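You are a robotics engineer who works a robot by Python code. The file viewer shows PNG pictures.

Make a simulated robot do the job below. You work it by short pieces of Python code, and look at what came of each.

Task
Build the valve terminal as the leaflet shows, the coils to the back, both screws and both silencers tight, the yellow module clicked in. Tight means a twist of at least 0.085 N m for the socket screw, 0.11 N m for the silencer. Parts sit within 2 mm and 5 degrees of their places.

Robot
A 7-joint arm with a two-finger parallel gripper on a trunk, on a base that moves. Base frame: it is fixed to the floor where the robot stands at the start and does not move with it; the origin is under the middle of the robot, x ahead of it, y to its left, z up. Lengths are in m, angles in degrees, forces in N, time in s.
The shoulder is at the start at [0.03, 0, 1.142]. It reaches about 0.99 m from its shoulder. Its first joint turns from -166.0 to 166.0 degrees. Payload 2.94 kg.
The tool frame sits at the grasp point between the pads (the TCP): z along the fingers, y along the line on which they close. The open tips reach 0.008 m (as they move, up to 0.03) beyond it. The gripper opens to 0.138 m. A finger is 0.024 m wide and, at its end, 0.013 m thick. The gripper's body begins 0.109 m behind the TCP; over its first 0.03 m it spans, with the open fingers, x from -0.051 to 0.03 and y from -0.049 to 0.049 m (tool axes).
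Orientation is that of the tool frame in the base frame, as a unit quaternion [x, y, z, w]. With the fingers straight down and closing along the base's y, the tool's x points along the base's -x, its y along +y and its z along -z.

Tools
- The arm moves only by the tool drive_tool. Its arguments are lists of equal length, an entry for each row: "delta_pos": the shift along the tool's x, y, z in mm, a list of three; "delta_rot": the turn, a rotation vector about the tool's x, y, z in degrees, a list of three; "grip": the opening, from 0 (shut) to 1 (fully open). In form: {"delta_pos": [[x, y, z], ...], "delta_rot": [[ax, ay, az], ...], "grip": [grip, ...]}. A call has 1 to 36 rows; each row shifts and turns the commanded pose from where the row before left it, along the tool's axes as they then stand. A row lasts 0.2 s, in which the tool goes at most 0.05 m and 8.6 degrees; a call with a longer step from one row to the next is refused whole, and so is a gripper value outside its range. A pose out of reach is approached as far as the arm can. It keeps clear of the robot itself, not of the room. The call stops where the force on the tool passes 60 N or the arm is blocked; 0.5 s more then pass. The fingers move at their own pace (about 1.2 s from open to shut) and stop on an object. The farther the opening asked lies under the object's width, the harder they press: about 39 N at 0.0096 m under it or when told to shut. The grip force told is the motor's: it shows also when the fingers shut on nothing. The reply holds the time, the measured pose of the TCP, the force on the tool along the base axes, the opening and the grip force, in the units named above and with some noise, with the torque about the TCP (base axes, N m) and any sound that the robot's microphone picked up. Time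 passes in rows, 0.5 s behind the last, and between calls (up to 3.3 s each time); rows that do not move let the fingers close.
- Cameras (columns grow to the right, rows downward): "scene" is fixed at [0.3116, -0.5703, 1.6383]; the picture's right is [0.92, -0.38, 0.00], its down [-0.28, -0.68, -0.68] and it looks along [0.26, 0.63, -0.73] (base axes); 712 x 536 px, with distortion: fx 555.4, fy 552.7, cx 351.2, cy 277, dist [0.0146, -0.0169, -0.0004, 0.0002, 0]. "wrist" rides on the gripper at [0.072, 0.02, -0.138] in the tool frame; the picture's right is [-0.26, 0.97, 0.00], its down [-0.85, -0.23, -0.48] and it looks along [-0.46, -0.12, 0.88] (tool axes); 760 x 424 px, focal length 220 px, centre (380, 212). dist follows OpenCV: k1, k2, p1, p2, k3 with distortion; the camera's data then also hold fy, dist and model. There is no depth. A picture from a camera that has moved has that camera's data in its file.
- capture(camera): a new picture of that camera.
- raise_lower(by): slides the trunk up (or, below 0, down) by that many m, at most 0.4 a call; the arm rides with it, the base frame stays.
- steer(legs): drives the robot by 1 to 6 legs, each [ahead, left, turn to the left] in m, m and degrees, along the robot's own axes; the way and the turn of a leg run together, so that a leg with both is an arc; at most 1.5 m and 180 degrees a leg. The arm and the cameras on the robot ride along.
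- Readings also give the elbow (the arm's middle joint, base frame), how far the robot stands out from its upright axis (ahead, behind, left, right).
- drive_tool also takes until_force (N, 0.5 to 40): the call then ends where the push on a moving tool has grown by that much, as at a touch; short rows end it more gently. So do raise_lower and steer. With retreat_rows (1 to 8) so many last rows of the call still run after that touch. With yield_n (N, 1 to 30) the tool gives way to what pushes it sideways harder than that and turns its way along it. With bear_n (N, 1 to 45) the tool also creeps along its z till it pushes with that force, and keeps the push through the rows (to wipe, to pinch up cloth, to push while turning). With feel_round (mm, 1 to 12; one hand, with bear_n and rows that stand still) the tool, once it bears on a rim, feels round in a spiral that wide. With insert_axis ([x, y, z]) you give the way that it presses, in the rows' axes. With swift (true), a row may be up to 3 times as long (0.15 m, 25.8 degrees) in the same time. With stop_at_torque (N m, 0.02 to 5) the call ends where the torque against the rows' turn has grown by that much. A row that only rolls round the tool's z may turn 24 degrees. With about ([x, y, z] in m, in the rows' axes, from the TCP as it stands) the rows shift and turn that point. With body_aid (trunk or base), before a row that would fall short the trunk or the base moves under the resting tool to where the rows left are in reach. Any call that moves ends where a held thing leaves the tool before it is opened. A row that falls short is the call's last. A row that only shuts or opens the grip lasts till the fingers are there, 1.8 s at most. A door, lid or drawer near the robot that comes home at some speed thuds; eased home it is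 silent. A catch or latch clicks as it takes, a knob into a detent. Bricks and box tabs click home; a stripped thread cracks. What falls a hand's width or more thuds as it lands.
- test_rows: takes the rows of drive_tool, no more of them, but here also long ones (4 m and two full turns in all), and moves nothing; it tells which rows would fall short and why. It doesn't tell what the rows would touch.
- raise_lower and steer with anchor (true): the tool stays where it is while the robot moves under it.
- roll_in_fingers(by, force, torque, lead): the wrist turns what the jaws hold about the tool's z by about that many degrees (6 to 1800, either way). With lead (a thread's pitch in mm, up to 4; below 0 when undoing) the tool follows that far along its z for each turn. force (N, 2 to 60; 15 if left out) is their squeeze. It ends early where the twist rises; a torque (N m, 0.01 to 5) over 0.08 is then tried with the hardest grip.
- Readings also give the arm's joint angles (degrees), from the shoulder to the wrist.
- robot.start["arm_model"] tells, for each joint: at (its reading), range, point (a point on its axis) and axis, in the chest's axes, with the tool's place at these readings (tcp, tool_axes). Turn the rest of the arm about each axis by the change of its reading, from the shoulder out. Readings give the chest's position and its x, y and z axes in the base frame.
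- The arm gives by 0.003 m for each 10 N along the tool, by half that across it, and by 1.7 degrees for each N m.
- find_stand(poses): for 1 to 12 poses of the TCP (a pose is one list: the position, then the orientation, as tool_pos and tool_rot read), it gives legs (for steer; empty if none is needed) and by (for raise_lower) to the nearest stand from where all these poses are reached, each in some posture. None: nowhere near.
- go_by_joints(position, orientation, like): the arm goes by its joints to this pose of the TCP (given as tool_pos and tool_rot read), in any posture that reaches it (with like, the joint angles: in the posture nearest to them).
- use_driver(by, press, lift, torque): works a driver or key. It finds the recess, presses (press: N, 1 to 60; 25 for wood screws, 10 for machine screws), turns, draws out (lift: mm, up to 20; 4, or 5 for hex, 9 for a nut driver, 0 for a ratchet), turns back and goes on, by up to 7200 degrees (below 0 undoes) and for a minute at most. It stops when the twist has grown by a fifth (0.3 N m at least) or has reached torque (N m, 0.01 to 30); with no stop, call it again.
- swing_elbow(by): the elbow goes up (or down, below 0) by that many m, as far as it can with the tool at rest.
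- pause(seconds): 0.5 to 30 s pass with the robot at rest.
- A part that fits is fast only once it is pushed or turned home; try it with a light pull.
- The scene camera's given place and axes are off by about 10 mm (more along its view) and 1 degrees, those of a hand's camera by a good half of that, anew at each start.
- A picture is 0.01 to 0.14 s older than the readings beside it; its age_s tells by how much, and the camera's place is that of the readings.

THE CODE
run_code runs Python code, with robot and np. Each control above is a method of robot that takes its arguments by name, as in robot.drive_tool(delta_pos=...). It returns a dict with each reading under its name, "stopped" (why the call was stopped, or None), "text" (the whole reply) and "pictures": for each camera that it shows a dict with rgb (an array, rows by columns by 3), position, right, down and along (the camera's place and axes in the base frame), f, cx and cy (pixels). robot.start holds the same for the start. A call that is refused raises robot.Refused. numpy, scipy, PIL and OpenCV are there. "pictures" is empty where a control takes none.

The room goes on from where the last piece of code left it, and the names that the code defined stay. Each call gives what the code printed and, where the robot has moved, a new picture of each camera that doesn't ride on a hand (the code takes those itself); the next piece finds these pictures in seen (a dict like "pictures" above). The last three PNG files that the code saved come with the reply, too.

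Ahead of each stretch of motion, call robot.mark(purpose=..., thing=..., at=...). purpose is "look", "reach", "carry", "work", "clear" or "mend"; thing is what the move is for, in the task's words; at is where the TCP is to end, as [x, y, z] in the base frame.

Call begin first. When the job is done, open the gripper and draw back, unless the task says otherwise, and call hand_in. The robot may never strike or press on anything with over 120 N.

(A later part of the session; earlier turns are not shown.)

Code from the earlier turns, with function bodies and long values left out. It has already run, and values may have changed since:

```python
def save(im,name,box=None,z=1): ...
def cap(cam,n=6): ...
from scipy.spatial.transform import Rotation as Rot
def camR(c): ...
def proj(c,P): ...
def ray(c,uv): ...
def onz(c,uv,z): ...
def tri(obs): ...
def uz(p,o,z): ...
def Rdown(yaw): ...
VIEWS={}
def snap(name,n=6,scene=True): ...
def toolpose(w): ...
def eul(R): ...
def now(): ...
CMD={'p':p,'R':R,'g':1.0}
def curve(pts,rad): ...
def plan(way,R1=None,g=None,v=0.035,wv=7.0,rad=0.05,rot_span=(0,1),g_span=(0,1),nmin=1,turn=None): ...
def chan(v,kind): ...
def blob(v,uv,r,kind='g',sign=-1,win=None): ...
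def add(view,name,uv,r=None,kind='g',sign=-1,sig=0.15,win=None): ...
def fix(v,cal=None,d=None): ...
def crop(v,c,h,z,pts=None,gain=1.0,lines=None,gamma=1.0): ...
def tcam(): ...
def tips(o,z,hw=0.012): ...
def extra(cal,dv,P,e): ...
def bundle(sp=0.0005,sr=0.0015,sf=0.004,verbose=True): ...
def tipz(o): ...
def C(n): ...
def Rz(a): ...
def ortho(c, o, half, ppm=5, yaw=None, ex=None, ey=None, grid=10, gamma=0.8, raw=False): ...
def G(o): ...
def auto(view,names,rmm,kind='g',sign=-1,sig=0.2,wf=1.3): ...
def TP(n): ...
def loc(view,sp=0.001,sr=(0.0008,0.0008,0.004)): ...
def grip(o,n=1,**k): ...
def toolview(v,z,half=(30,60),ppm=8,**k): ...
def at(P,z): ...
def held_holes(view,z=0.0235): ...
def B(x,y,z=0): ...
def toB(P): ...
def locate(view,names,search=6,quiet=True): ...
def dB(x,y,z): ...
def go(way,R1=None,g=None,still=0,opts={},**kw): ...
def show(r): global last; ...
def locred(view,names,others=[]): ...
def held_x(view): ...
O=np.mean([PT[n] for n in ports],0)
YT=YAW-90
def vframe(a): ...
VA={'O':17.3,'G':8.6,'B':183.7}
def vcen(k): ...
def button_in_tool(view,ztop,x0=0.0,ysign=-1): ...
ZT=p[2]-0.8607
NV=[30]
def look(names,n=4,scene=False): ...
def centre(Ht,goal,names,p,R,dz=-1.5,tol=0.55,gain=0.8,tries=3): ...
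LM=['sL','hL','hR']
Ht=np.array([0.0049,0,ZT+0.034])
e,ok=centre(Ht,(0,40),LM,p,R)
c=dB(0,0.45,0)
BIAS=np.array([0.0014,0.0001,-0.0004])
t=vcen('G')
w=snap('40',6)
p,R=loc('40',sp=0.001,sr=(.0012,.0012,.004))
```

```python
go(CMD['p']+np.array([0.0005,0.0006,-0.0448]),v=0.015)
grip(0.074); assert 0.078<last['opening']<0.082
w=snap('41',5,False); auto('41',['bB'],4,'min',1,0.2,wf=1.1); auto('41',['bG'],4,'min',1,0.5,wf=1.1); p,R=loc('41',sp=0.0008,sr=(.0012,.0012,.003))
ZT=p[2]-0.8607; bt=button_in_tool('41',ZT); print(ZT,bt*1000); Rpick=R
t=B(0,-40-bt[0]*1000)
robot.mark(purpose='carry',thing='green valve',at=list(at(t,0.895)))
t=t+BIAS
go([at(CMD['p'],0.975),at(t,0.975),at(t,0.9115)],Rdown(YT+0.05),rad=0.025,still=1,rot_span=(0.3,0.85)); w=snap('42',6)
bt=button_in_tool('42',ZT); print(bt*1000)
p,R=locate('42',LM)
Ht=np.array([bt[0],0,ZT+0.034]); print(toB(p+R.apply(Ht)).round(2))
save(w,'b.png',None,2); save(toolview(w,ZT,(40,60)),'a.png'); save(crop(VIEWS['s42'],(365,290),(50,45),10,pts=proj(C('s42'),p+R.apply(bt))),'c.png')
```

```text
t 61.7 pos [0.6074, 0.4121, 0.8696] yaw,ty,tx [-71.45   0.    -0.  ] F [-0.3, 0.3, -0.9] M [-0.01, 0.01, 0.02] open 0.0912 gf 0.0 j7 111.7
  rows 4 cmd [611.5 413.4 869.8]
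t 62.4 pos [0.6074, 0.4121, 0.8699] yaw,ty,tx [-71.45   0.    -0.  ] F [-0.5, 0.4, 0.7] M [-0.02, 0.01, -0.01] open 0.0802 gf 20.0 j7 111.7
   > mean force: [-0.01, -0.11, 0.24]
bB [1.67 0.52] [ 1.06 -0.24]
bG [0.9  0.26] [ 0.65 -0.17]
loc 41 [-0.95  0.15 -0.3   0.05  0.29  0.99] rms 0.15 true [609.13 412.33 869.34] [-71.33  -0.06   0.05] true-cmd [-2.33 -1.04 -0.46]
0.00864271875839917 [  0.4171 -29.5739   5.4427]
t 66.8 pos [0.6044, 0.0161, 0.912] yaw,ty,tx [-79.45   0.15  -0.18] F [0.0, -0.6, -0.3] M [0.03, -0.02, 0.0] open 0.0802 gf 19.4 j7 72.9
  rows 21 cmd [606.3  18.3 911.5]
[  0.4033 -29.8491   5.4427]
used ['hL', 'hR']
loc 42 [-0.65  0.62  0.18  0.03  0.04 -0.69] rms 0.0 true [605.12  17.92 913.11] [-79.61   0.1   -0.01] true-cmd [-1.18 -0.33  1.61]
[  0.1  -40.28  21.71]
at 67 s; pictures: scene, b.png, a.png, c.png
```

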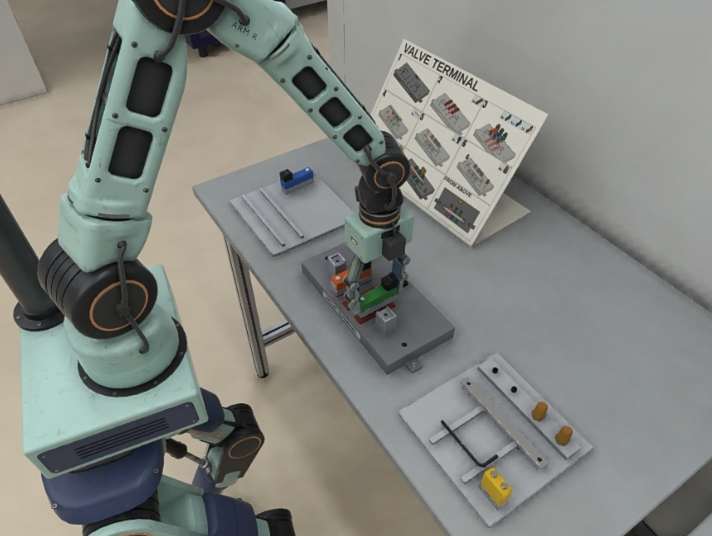

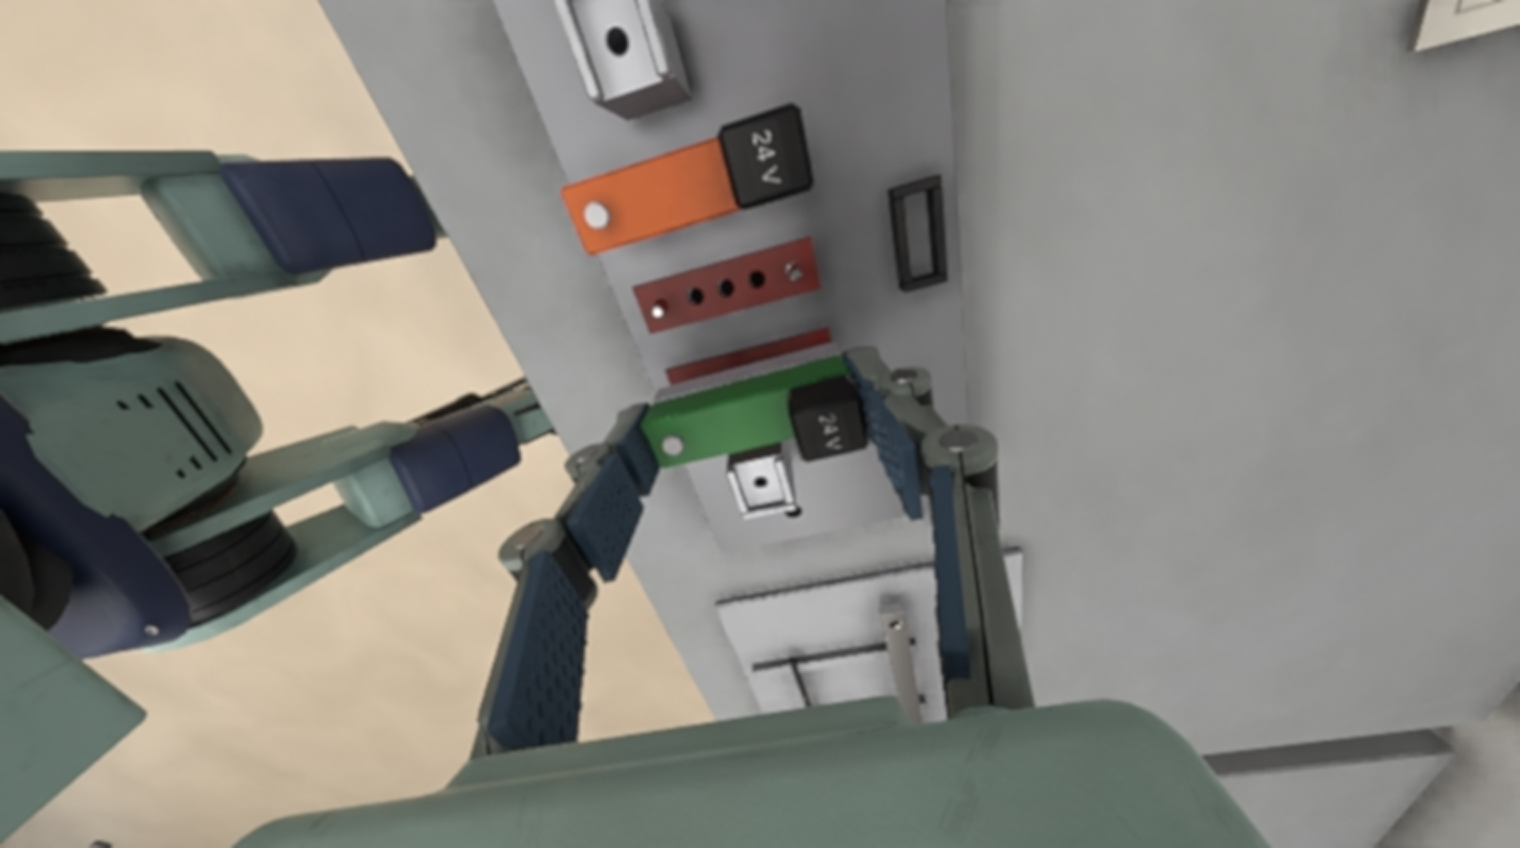

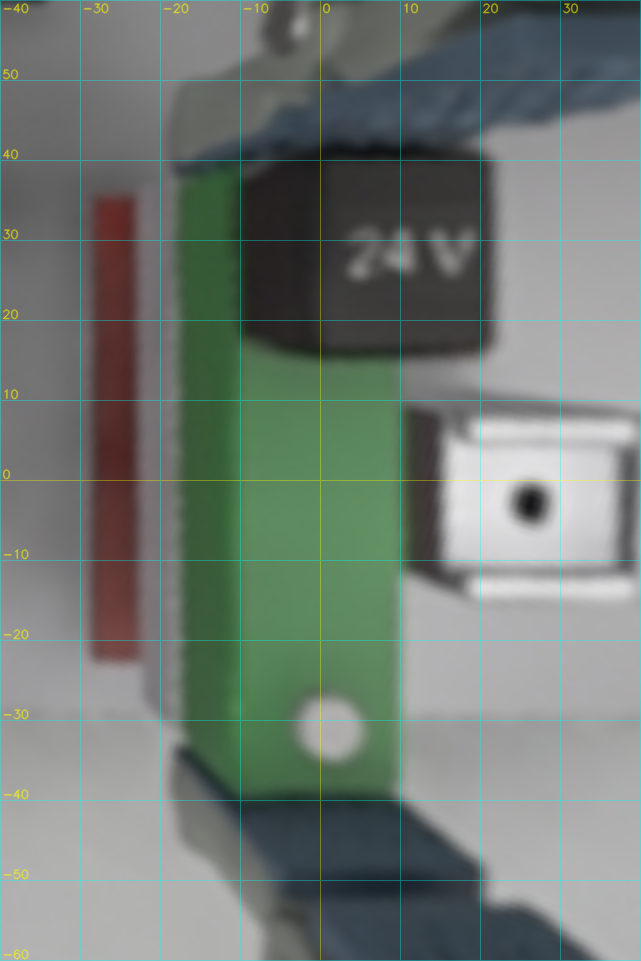

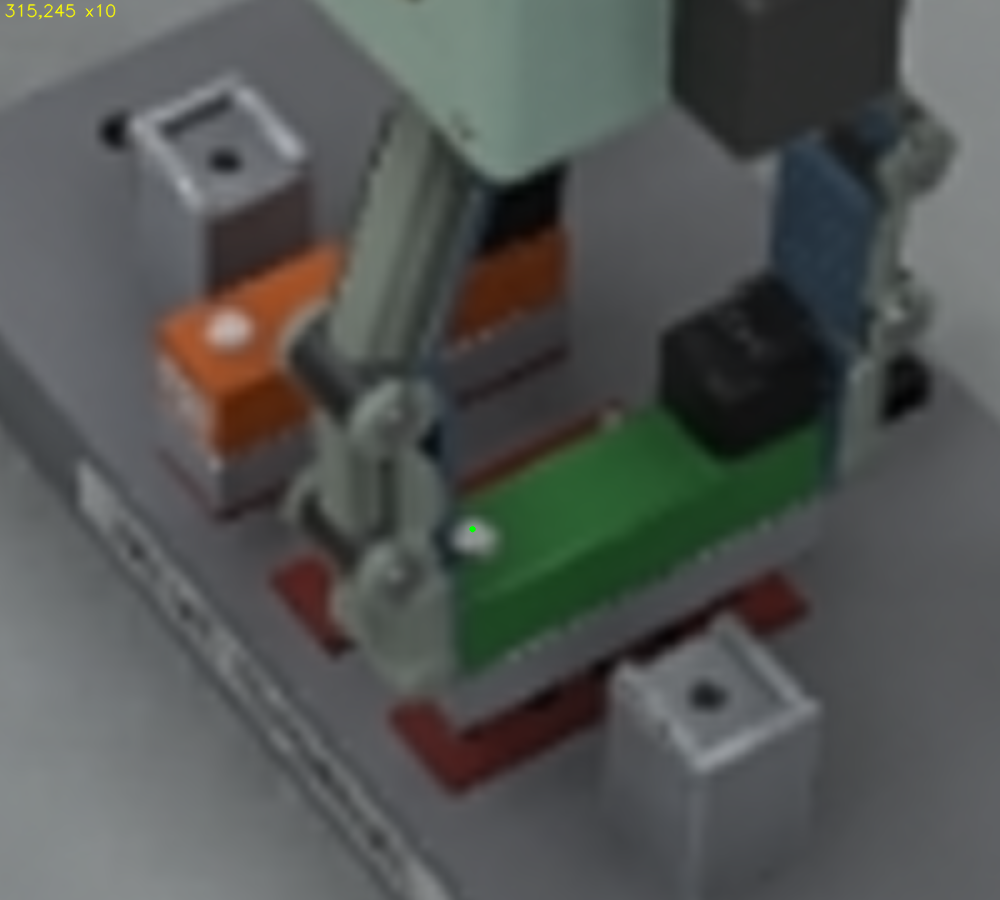

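```python
def button3d(view,bt,p,R):
    uw=proj(tcam(),bt)[0]; us=blob(VIEWS['s'+view],proj(C('s'+view),p+R.apply(bt))[0],1.9,'min',1,3.3)
    P,e=tri([(C(view),uw),(C('s'+view),us)]); print(toB(P),e); return onz(tcam(),uw,R.inv().apply(P-p)[2])
b3=button3d('42',bt,p,R); print(b3*1000)
assert np.linalg.norm(b3-bt)<0.002
Ht=np.array([b3[0],0,b3[2]+0.0372]); e=toB(p+R.apply(Ht))-[0,-40,0]; print(e)
c=dB(-0.7*e[0],-0.7*e[1],0)
go([CMD['p']+c+dB(0,0,-2),CMD['p']+c+dB(0,0,-e[2]+1)],v=0.003,rad=0.001,opts=dict(until_force=5)); NV[0]=42; w,p,R=look(LM,scene=True); print(toB(p+R.apply(Ht)))
save(crop(w,(385,195),(100,80),6),'b.png'); save(crop(VIEWS['s'+str(NV[0])],(365,290),(50,45),10),'c.png')
```

```text
[-29.9884 -41.1536  57.7853] [array([0.22, 0.08]), array([-0.13, -0.04])]
[ -0.1988 -30.3046   6.6263]
[ 0.0981 -0.8784 20.5309]
t 69.4 pos [0.6035, 0.0167, 0.8942] yaw,ty,tx [-79.7   -0.07   0.09] F [-0.7, 0.5, -0.1] M [0.07, -0.01, -0.04] open 0.0802 gf 19.4 j7 71.7
   > stopped in row 9: the force on the tool changed by as much as was asked; the commanded pose now lies on the row's line, as far along as the tool got
  rows 9 cmd [603.5  16.7 894.2]
used ['hR']
loc 43 [ 0.42  0.82 -0.68  0.07 -0.02  0.16] rms 0.0 true [605.03  19.09 895.94] [-79.82  -0.11   0.13] true-cmd [1.53 2.39 1.74]
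[  0.3937 -39.6291   3.3562]
at 69 s; pictures: scene, b.png, c.png
```

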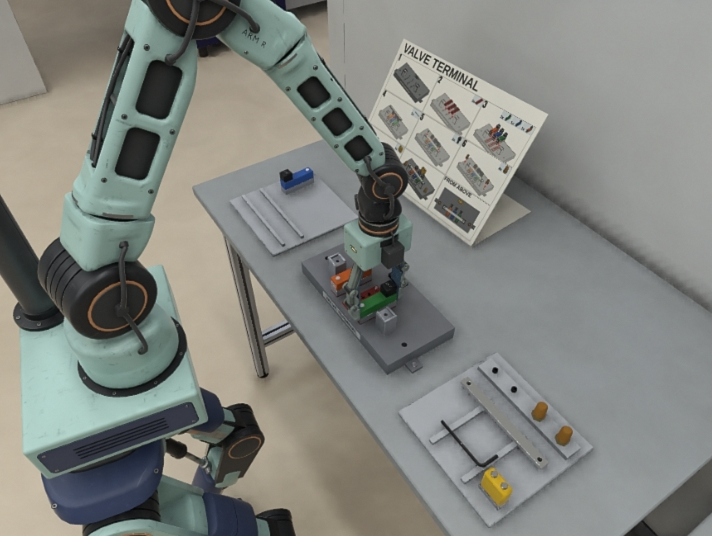

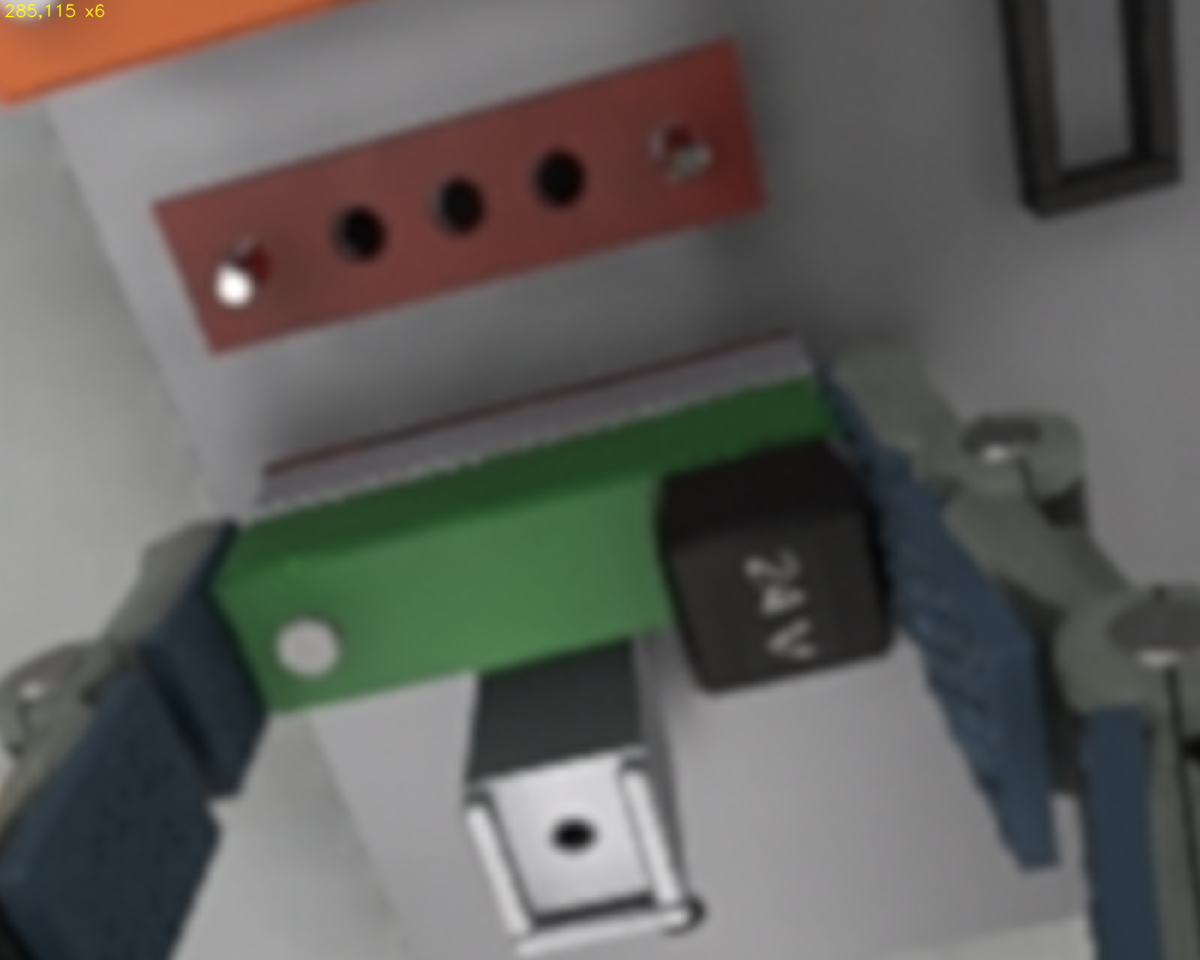

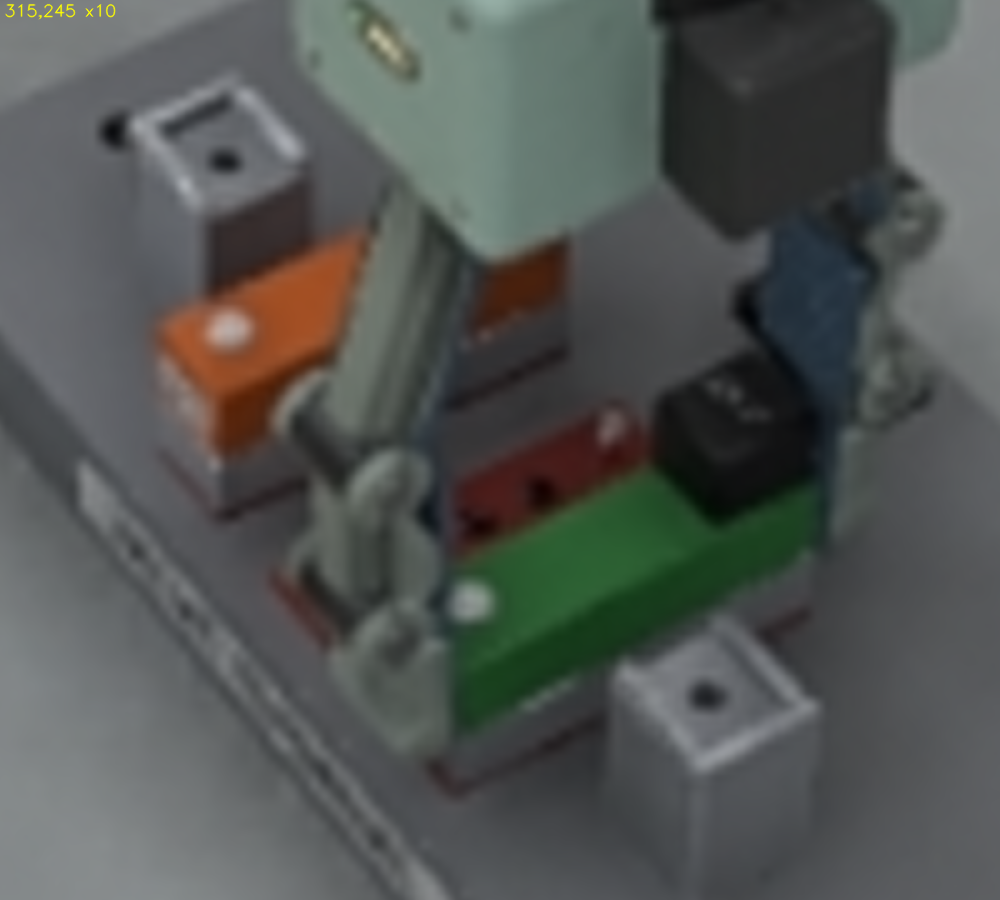

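```python
RB=np.array([0.0007,0.0015,0.0007]); BIAS=np.zeros(3)
def go(way,R1=None,g=None,still=0,opts={},**kw):
    if np.ndim(way)==1: way=[way]
    p0,Ra=CMD['p'].copy(),CMD['R']
    rows,p,R,g=plan(way,R1,g,**kw)
    for i in range(still):
        rows['delta_pos'].append([0,0,0]);rows['delta_rot'].append([0,0,0]);rows['grip'].append(float(g))
    n=len(rows['grip'])
    for i in range(0,n,36):
        r=robot.drive_tool(**{k:v[i:i+36] for k,v in rows.items()},**opts)
        if r['stopped']: break
    show(r); CMD.update(p=p,R=R,g=g)
    if r['stopped'] or 'bear_n' in opts:
        pn=np.array(r['tool_pos'])+RB; Cv=curve([p0]+list(way),kw.get('rad',0.05))
        D=np.concatenate([np.linspace(a,b,200) for a,b in zip(Cv[:-1],Cv[1:])])
        CMD['p']=D[np.argmin(np.linalg.norm(D-pn,axis=1))]
        if np.linalg.norm(CMD['p']-pn)>0.004 or 'bear_n' in opts: CMD['p']=pn
        if (R*Ra.inv()).magnitude()>0.02: CMD['R']=Rot.from_quat(r['tool_rot'])
    print('  rows',n,'cmd',(CMD['p']*1000).round(1))
    return r
CMD['p']=np.array([0.6048,0.0188,0.8955])
robot.mark(purpose='clear',thing='green valve',at=list(at(CMD['p'],0.97)))
grip(0.091)
t=vcen('B')
robot.mark(purpose='reach',thing='blue valve',at=list(at(t,0.870)))
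t=t+np.array([0.0008,0.0008,0])
go([at(CMD['p'],0.975),at(t,0.96),at(t,0.915)],Rdown(YT+VA['B']-180),rad=0.025,still=1,rot_span=(0.3,0.85)); w=snap('44',6)
auto('44',['bB'],4,'min',1,0.2,wf=1.1); auto('44',['sL'],4); p,R=loc('44',sp=0.001,sr=(.0012,.0012,.003))
print((p+R.apply([0,0,0.05])-vcen('B'))*1000)
save(w,'a.png',None,2); save(ortho(C('44'),vcen('B'),(45,70),8,**vframe(VA['B'])),'b.png')
```

```text
t 70.0 pos [0.6029, 0.0169, 0.8941] yaw,ty,tx [-79.7   -0.07   0.09] F [-0.4, -0.2, -0.1] M [0.01, 0.0, 0.01] open 0.0912 gf 0.1 j7 71.6
   > mean force: [-0.39, 0.31, -0.2]
t 74.6 pos [0.604, 0.4614, 0.9151] yaw,ty,tx [-76.19  -0.02  -0.16] F [0.4, 0.4, -0.2] M [0.0, 0.02, -0.01] open 0.0912 gf 0.0 j7 120.7
  rows 21 cmd [606.3 461.9 915. ]
bB [ 0.42 -1.42] [0.34 1.34]
sL [-0.35  0.04] [-0.57 -0.17]
loc 44 [-0.31 -1.68 -0.81  0.28 -0.03  1.67] rms 0.07 true [604.68 461.21 914.98] [-76.13   0.01  -0.15] true-cmd [-1.65 -0.68 -0.02]
[-0.8604 -0.0105  4.2822]
at 75 s; pictures: scene, a.png, b.png
```

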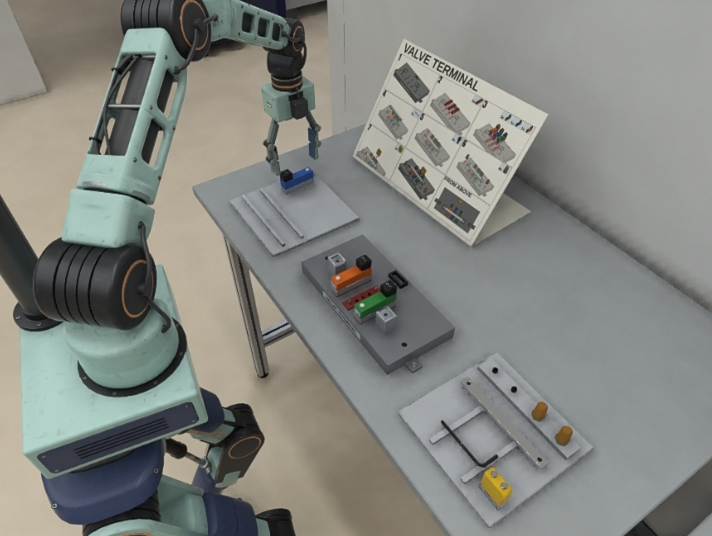

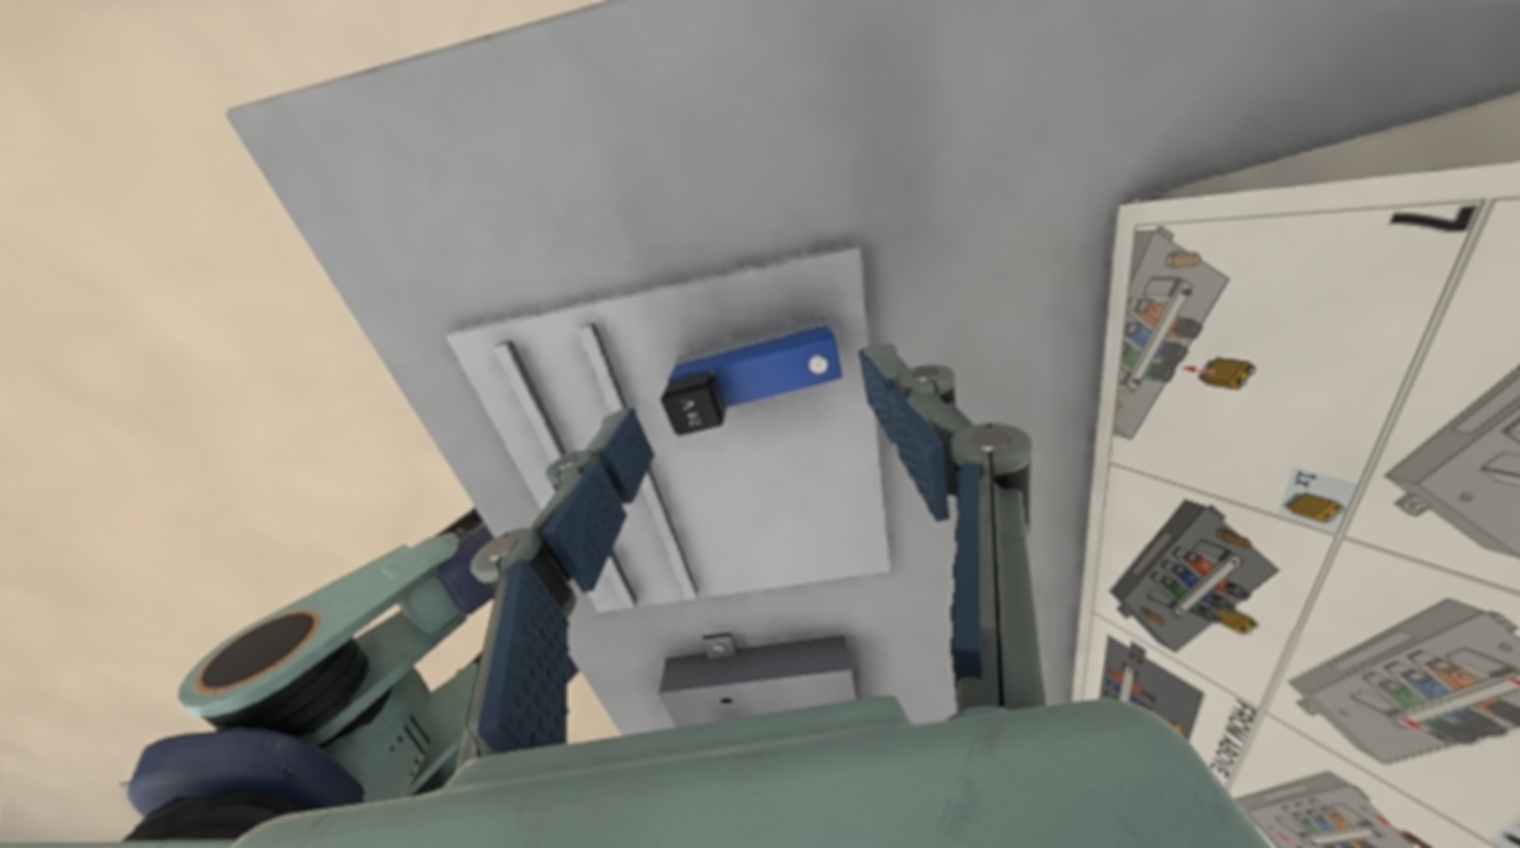

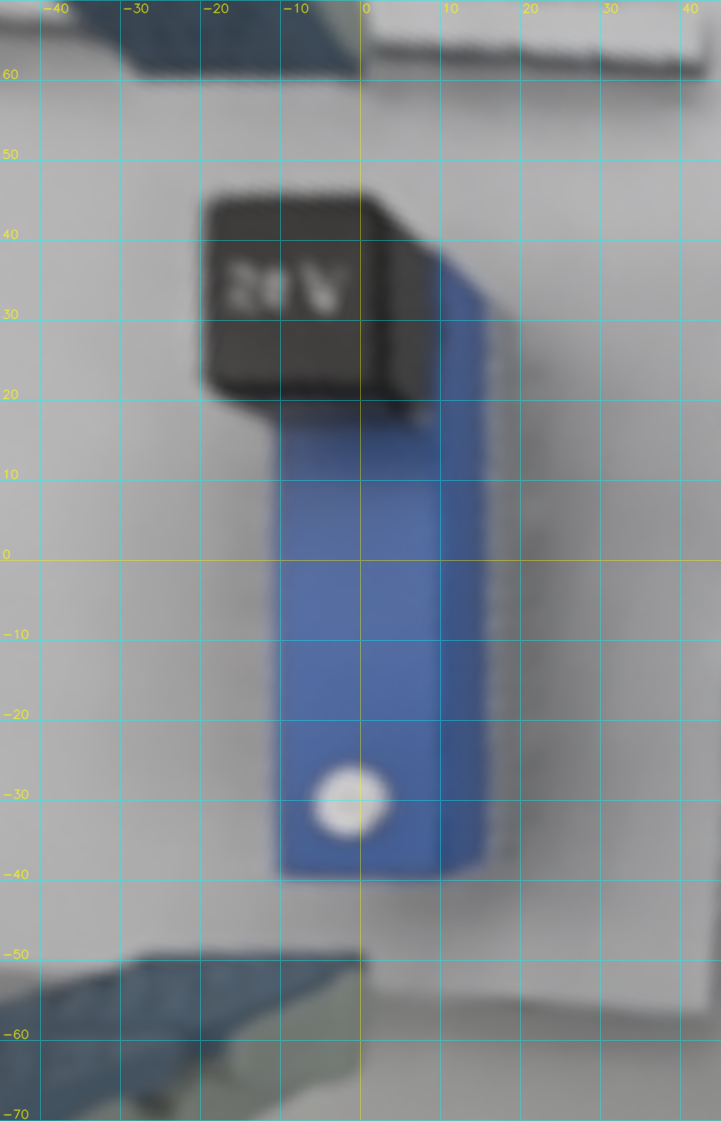

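```python
go(CMD['p']+np.array([0.0006,0.0,-0.0448]),v=0.015)
grip(0.074); assert 0.078<last['opening']<0.082
w=snap('45',5,False); ZT=0.0095; bt=button_in_tool('45',ZT,ysign=1); print(bt*1000)
t=B(0,bt[0]*1000)
robot.mark(purpose='carry',thing='blue valve',at=list(at(t,0.895)))
go([at(CMD['p'],0.975),at(t,0.98),at(t,0.9125)],Rdown(YT+180),rad=0.025,still=1,rot_span=(0.09,0.83),turn=176.3,wv=8.4); w=snap('46',6)
bt=button_in_tool('46',ZT,ysign=1); print(bt*1000)
LM=['sL','hL','hR','sR']
p,R=locate('46',['hL','hR','sR'])
Ht=np.array([bt[0],0,ZT+0.034]); print(toB(p+R.apply(Ht)).round(2))
save(w,'b.png',None,2); save(toolview(w,ZT,(40,60)),'a.png'); save(crop(VIEWS['s46'],(365,290),(50,45),10,pts=proj(C('s46'),p+R.apply(bt))),'c.png')
```

```text
t 75.9 pos [0.6058, 0.4612, 0.8684] yaw,ty,tx [-76.1    0.05  -0.25] F [0.3, -0.4, -0.5] M [0.02, -0.02, -0.01] open 0.0912 gf 0.0 j7 120.2
  rows 4 cmd [606.9 461.9 870.2]
t 76.4 pos [0.6057, 0.4611, 0.8685] yaw,ty,tx [-76.1    0.07  -0.09] F [1.2, -0.1, 0.3] M [0.02, 0.01, -0.03] open 0.0801 gf 20.1 j7 120.2
   > mean force: [0.21, -0.16, 0.79]
[-0.5913 29.7305  6.3   ]
t 83.5 pos [0.5966, 0.0558, 0.9116] yaw,ty,tx [100.23  -0.01  -0.16] F [0.5, -0.2, -1.1] M [-0.01, 0.02, 0.03] open 0.0801 gf 19.3 j7 -76.3
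  rows 34 cmd [597.9  57.4 912.5]
[-0.7265 30.0227  6.3   ]
used ['hL', 'hR', 'sR']
loc 46 [ 0.35  0.71  0.24  0.43 -0.08  0.69] rms 0.03 true [597.77  56.1  911.05] [100.12   0.09  -0.07] true-cmd [-0.15 -1.26 -1.45]
[-0.44 -1.12 18.8 ]
at 84 s; pictures: scene, b.png, a.png, c.png
```

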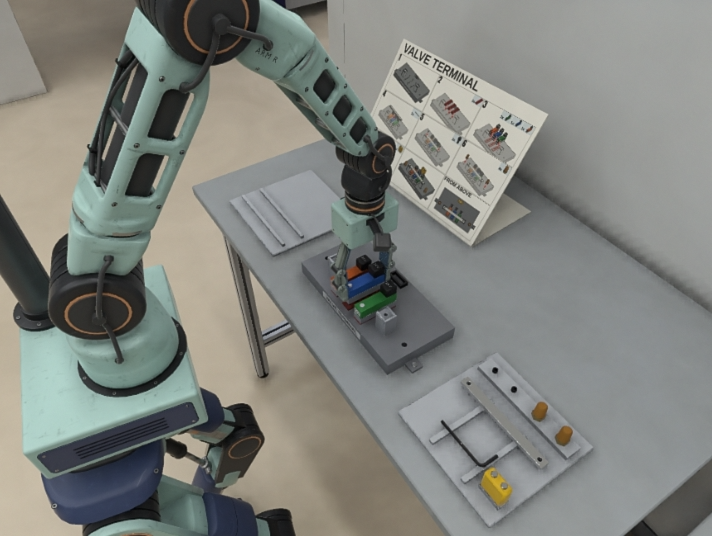

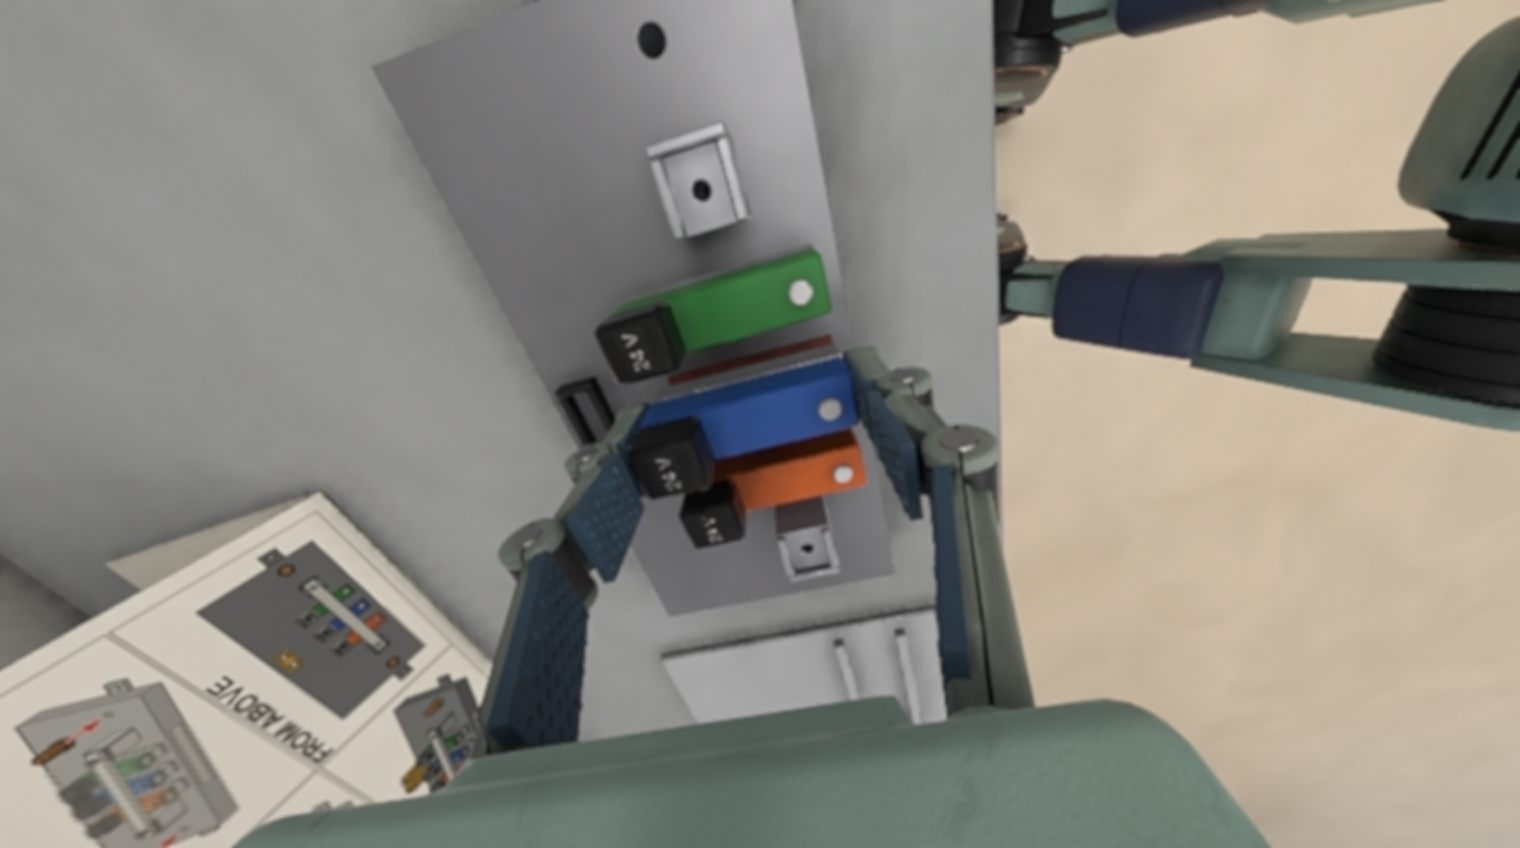

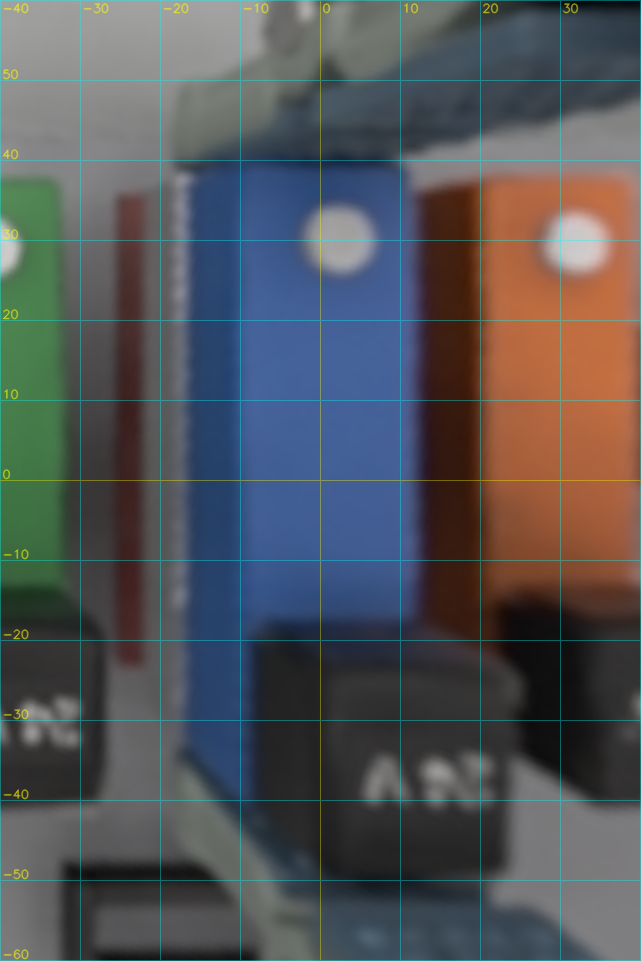

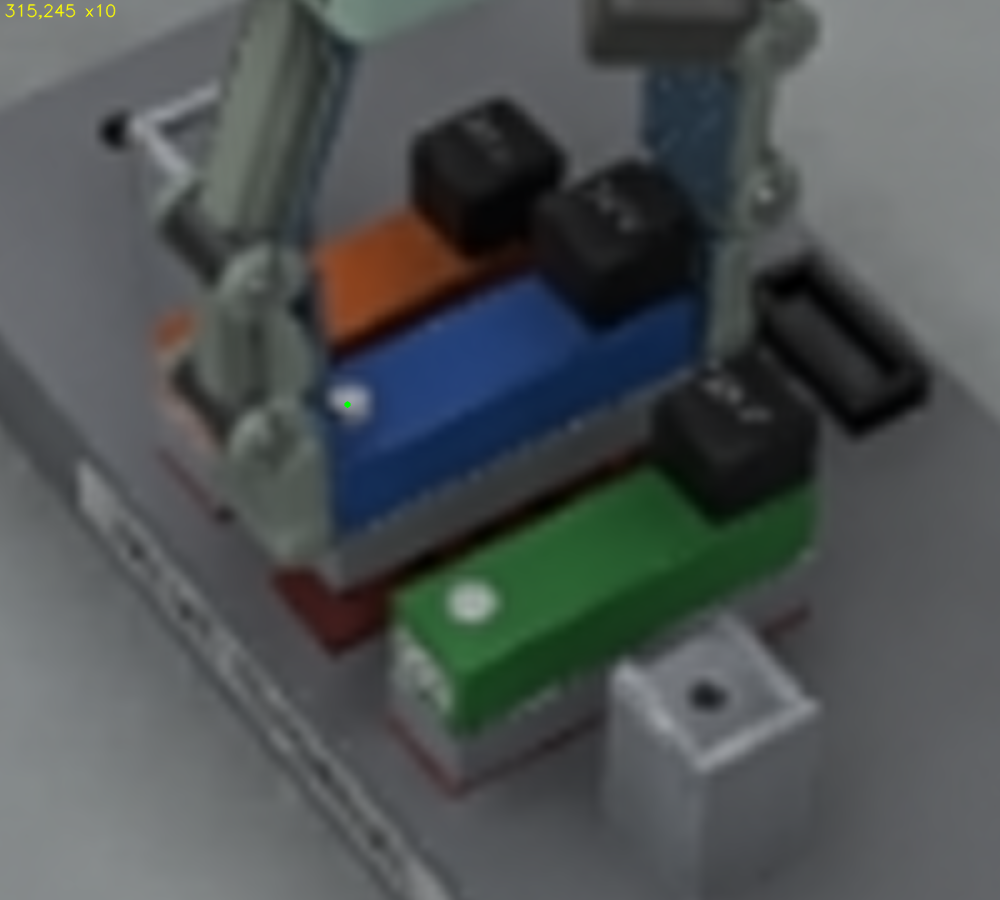

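```python
c=dB(0.4,0.55,0)
go([CMD['p']+c+dB(0,0,-2),CMD['p']+c+dB(0,0,-19)],v=0.003,rad=0.001,opts=dict(until_force=5)); NV[0]=46; w,p,R=look(['hL','hR','sR'],scene=True); print(toB(p+R.apply(Ht)))
save(crop(w,(385,195),(100,80),6),'b.png'); save(crop(VIEWS['s'+str(NV[0])],(365,290),(50,45),10),'c.png')
```

```text
t 85.6 pos [0.5972, 0.0563, 0.8935] yaw,ty,tx [100.23  -0.18  -0.15] F [-1.1, -0.1, -0.3] M [-0.03, -0.02, -0.04] open 0.0801 gf 19.7 j7 -75.0
  rows 9 cmd [598.2  58.  893.5]
used ['hL', 'hR']
loc 47 [-1.44  0.3   0.36  0.05  0.07 -0.12] rms 0.0 true [598.14  57.42 894.1 ] [100.08  -0.    -0.05] true-cmd [-0.07 -0.55  0.6 ]
[0.2248 0.1175 1.8435]
at 86 s; pictures: scene, b.png, c.png
```

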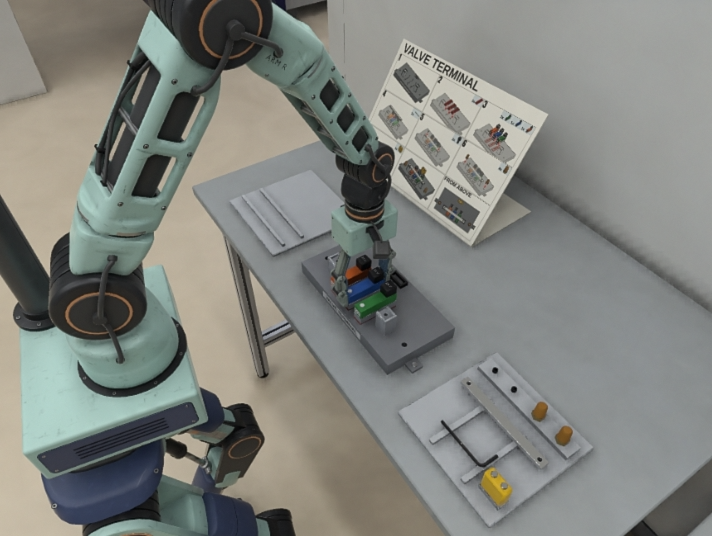

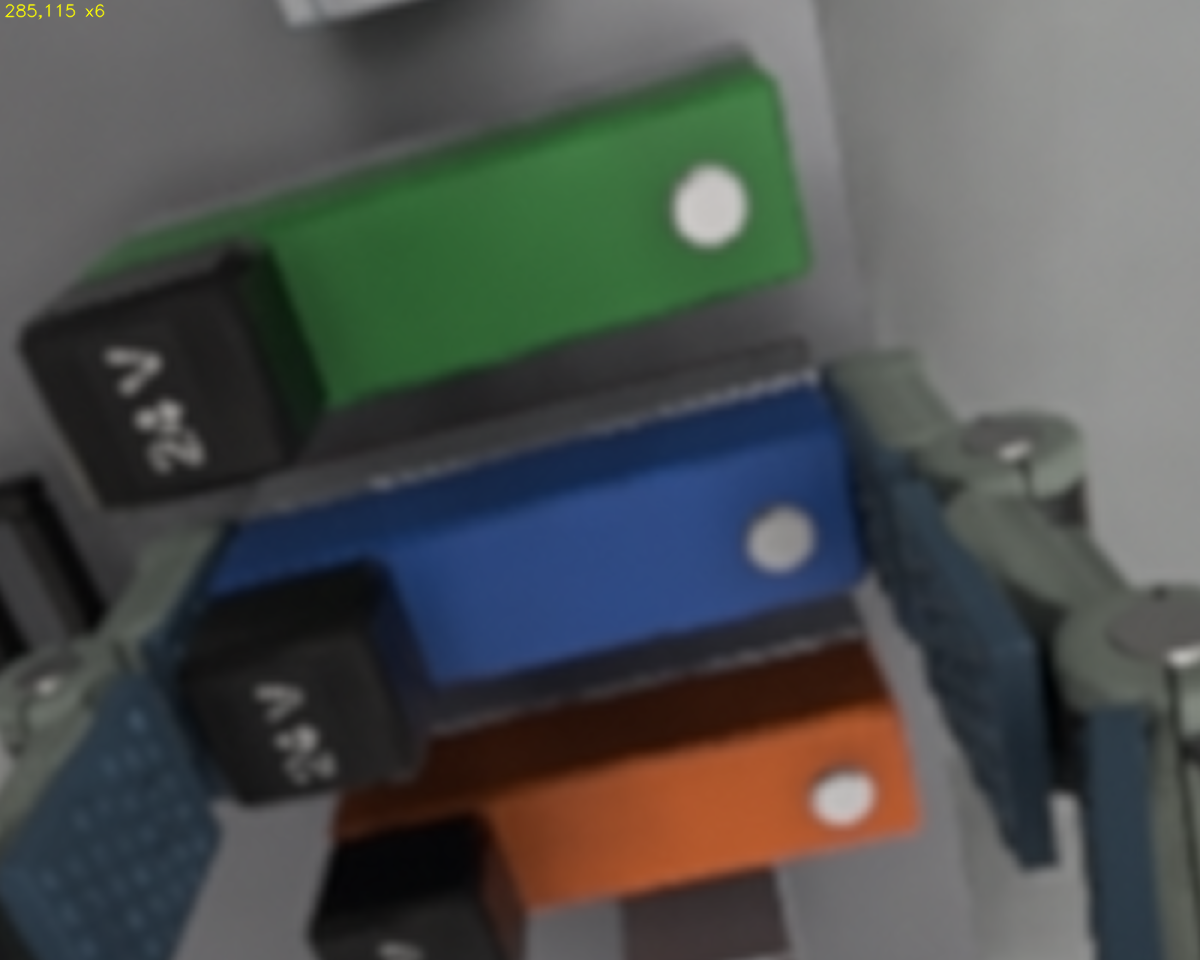

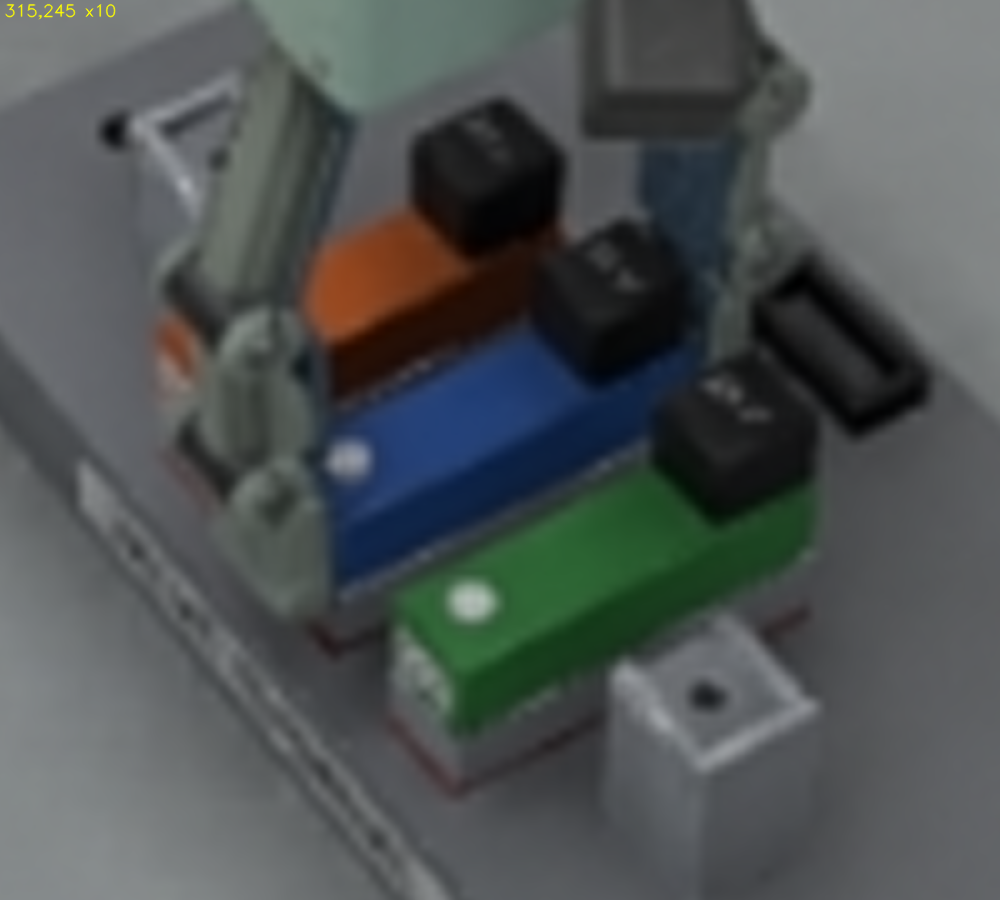

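```python
print(toB(onz(C('s47'),blob(VIEWS['s47'],uz((348,460),(315,245),10),1.9,'min',1,3.3),O[2]+0.0402)),toB(onz(C('s47'),blob(VIEWS['s47'],uz((472,602),(315,245),10),1.9,'min',1,3.3),O[2]+0.0402)))
sc=C('s44')
P,e=tri([(sc,uz((552,266),(390,345),7)),(C('14'),uz((360,554),(0,0),2)),(C('42'),uz((896,624),(0,0),2)),(C('11'),uz((908,650),(0,0),2))]); print(toB(P),e)
P,e=tri([(sc,uz((1048,802),(390,345),7)),(C('14'),uz((140,603),(0,0),2))]); print(toB(P),e)
save(np.hstack([ortho(C(n),B(30,-330,-9),(120,110),3.4) for n in ['s44','14']]),'a.png')
save(np.hstack([ortho(C(n),B(-6,y,z),(22,22),12,grid=5) for n,y,z in [('46',-80,36.7),('46',-80,41),('9',80,41)]]),'b.png')
save(crop(VIEWS['14'],(130,260),(130,100),6),'c.png')
```

```text
[-29.7615  -0.4632  40.2   ] [-30.1189 -41.1698  40.2   ]
[  46.1702 -250.0249   -6.0109] [array([ 0.32, -0.18]), array([-0.35,  0.49]), array([-0.09, -0.12]), array([-0.7, -0.4])]
[  45.4735 -410.34     -6.2549] [array([ 0.28, -0.31]), array([-0.15, -0.48])]
at 86 s; pictures: a.png, b.png, c.png
```

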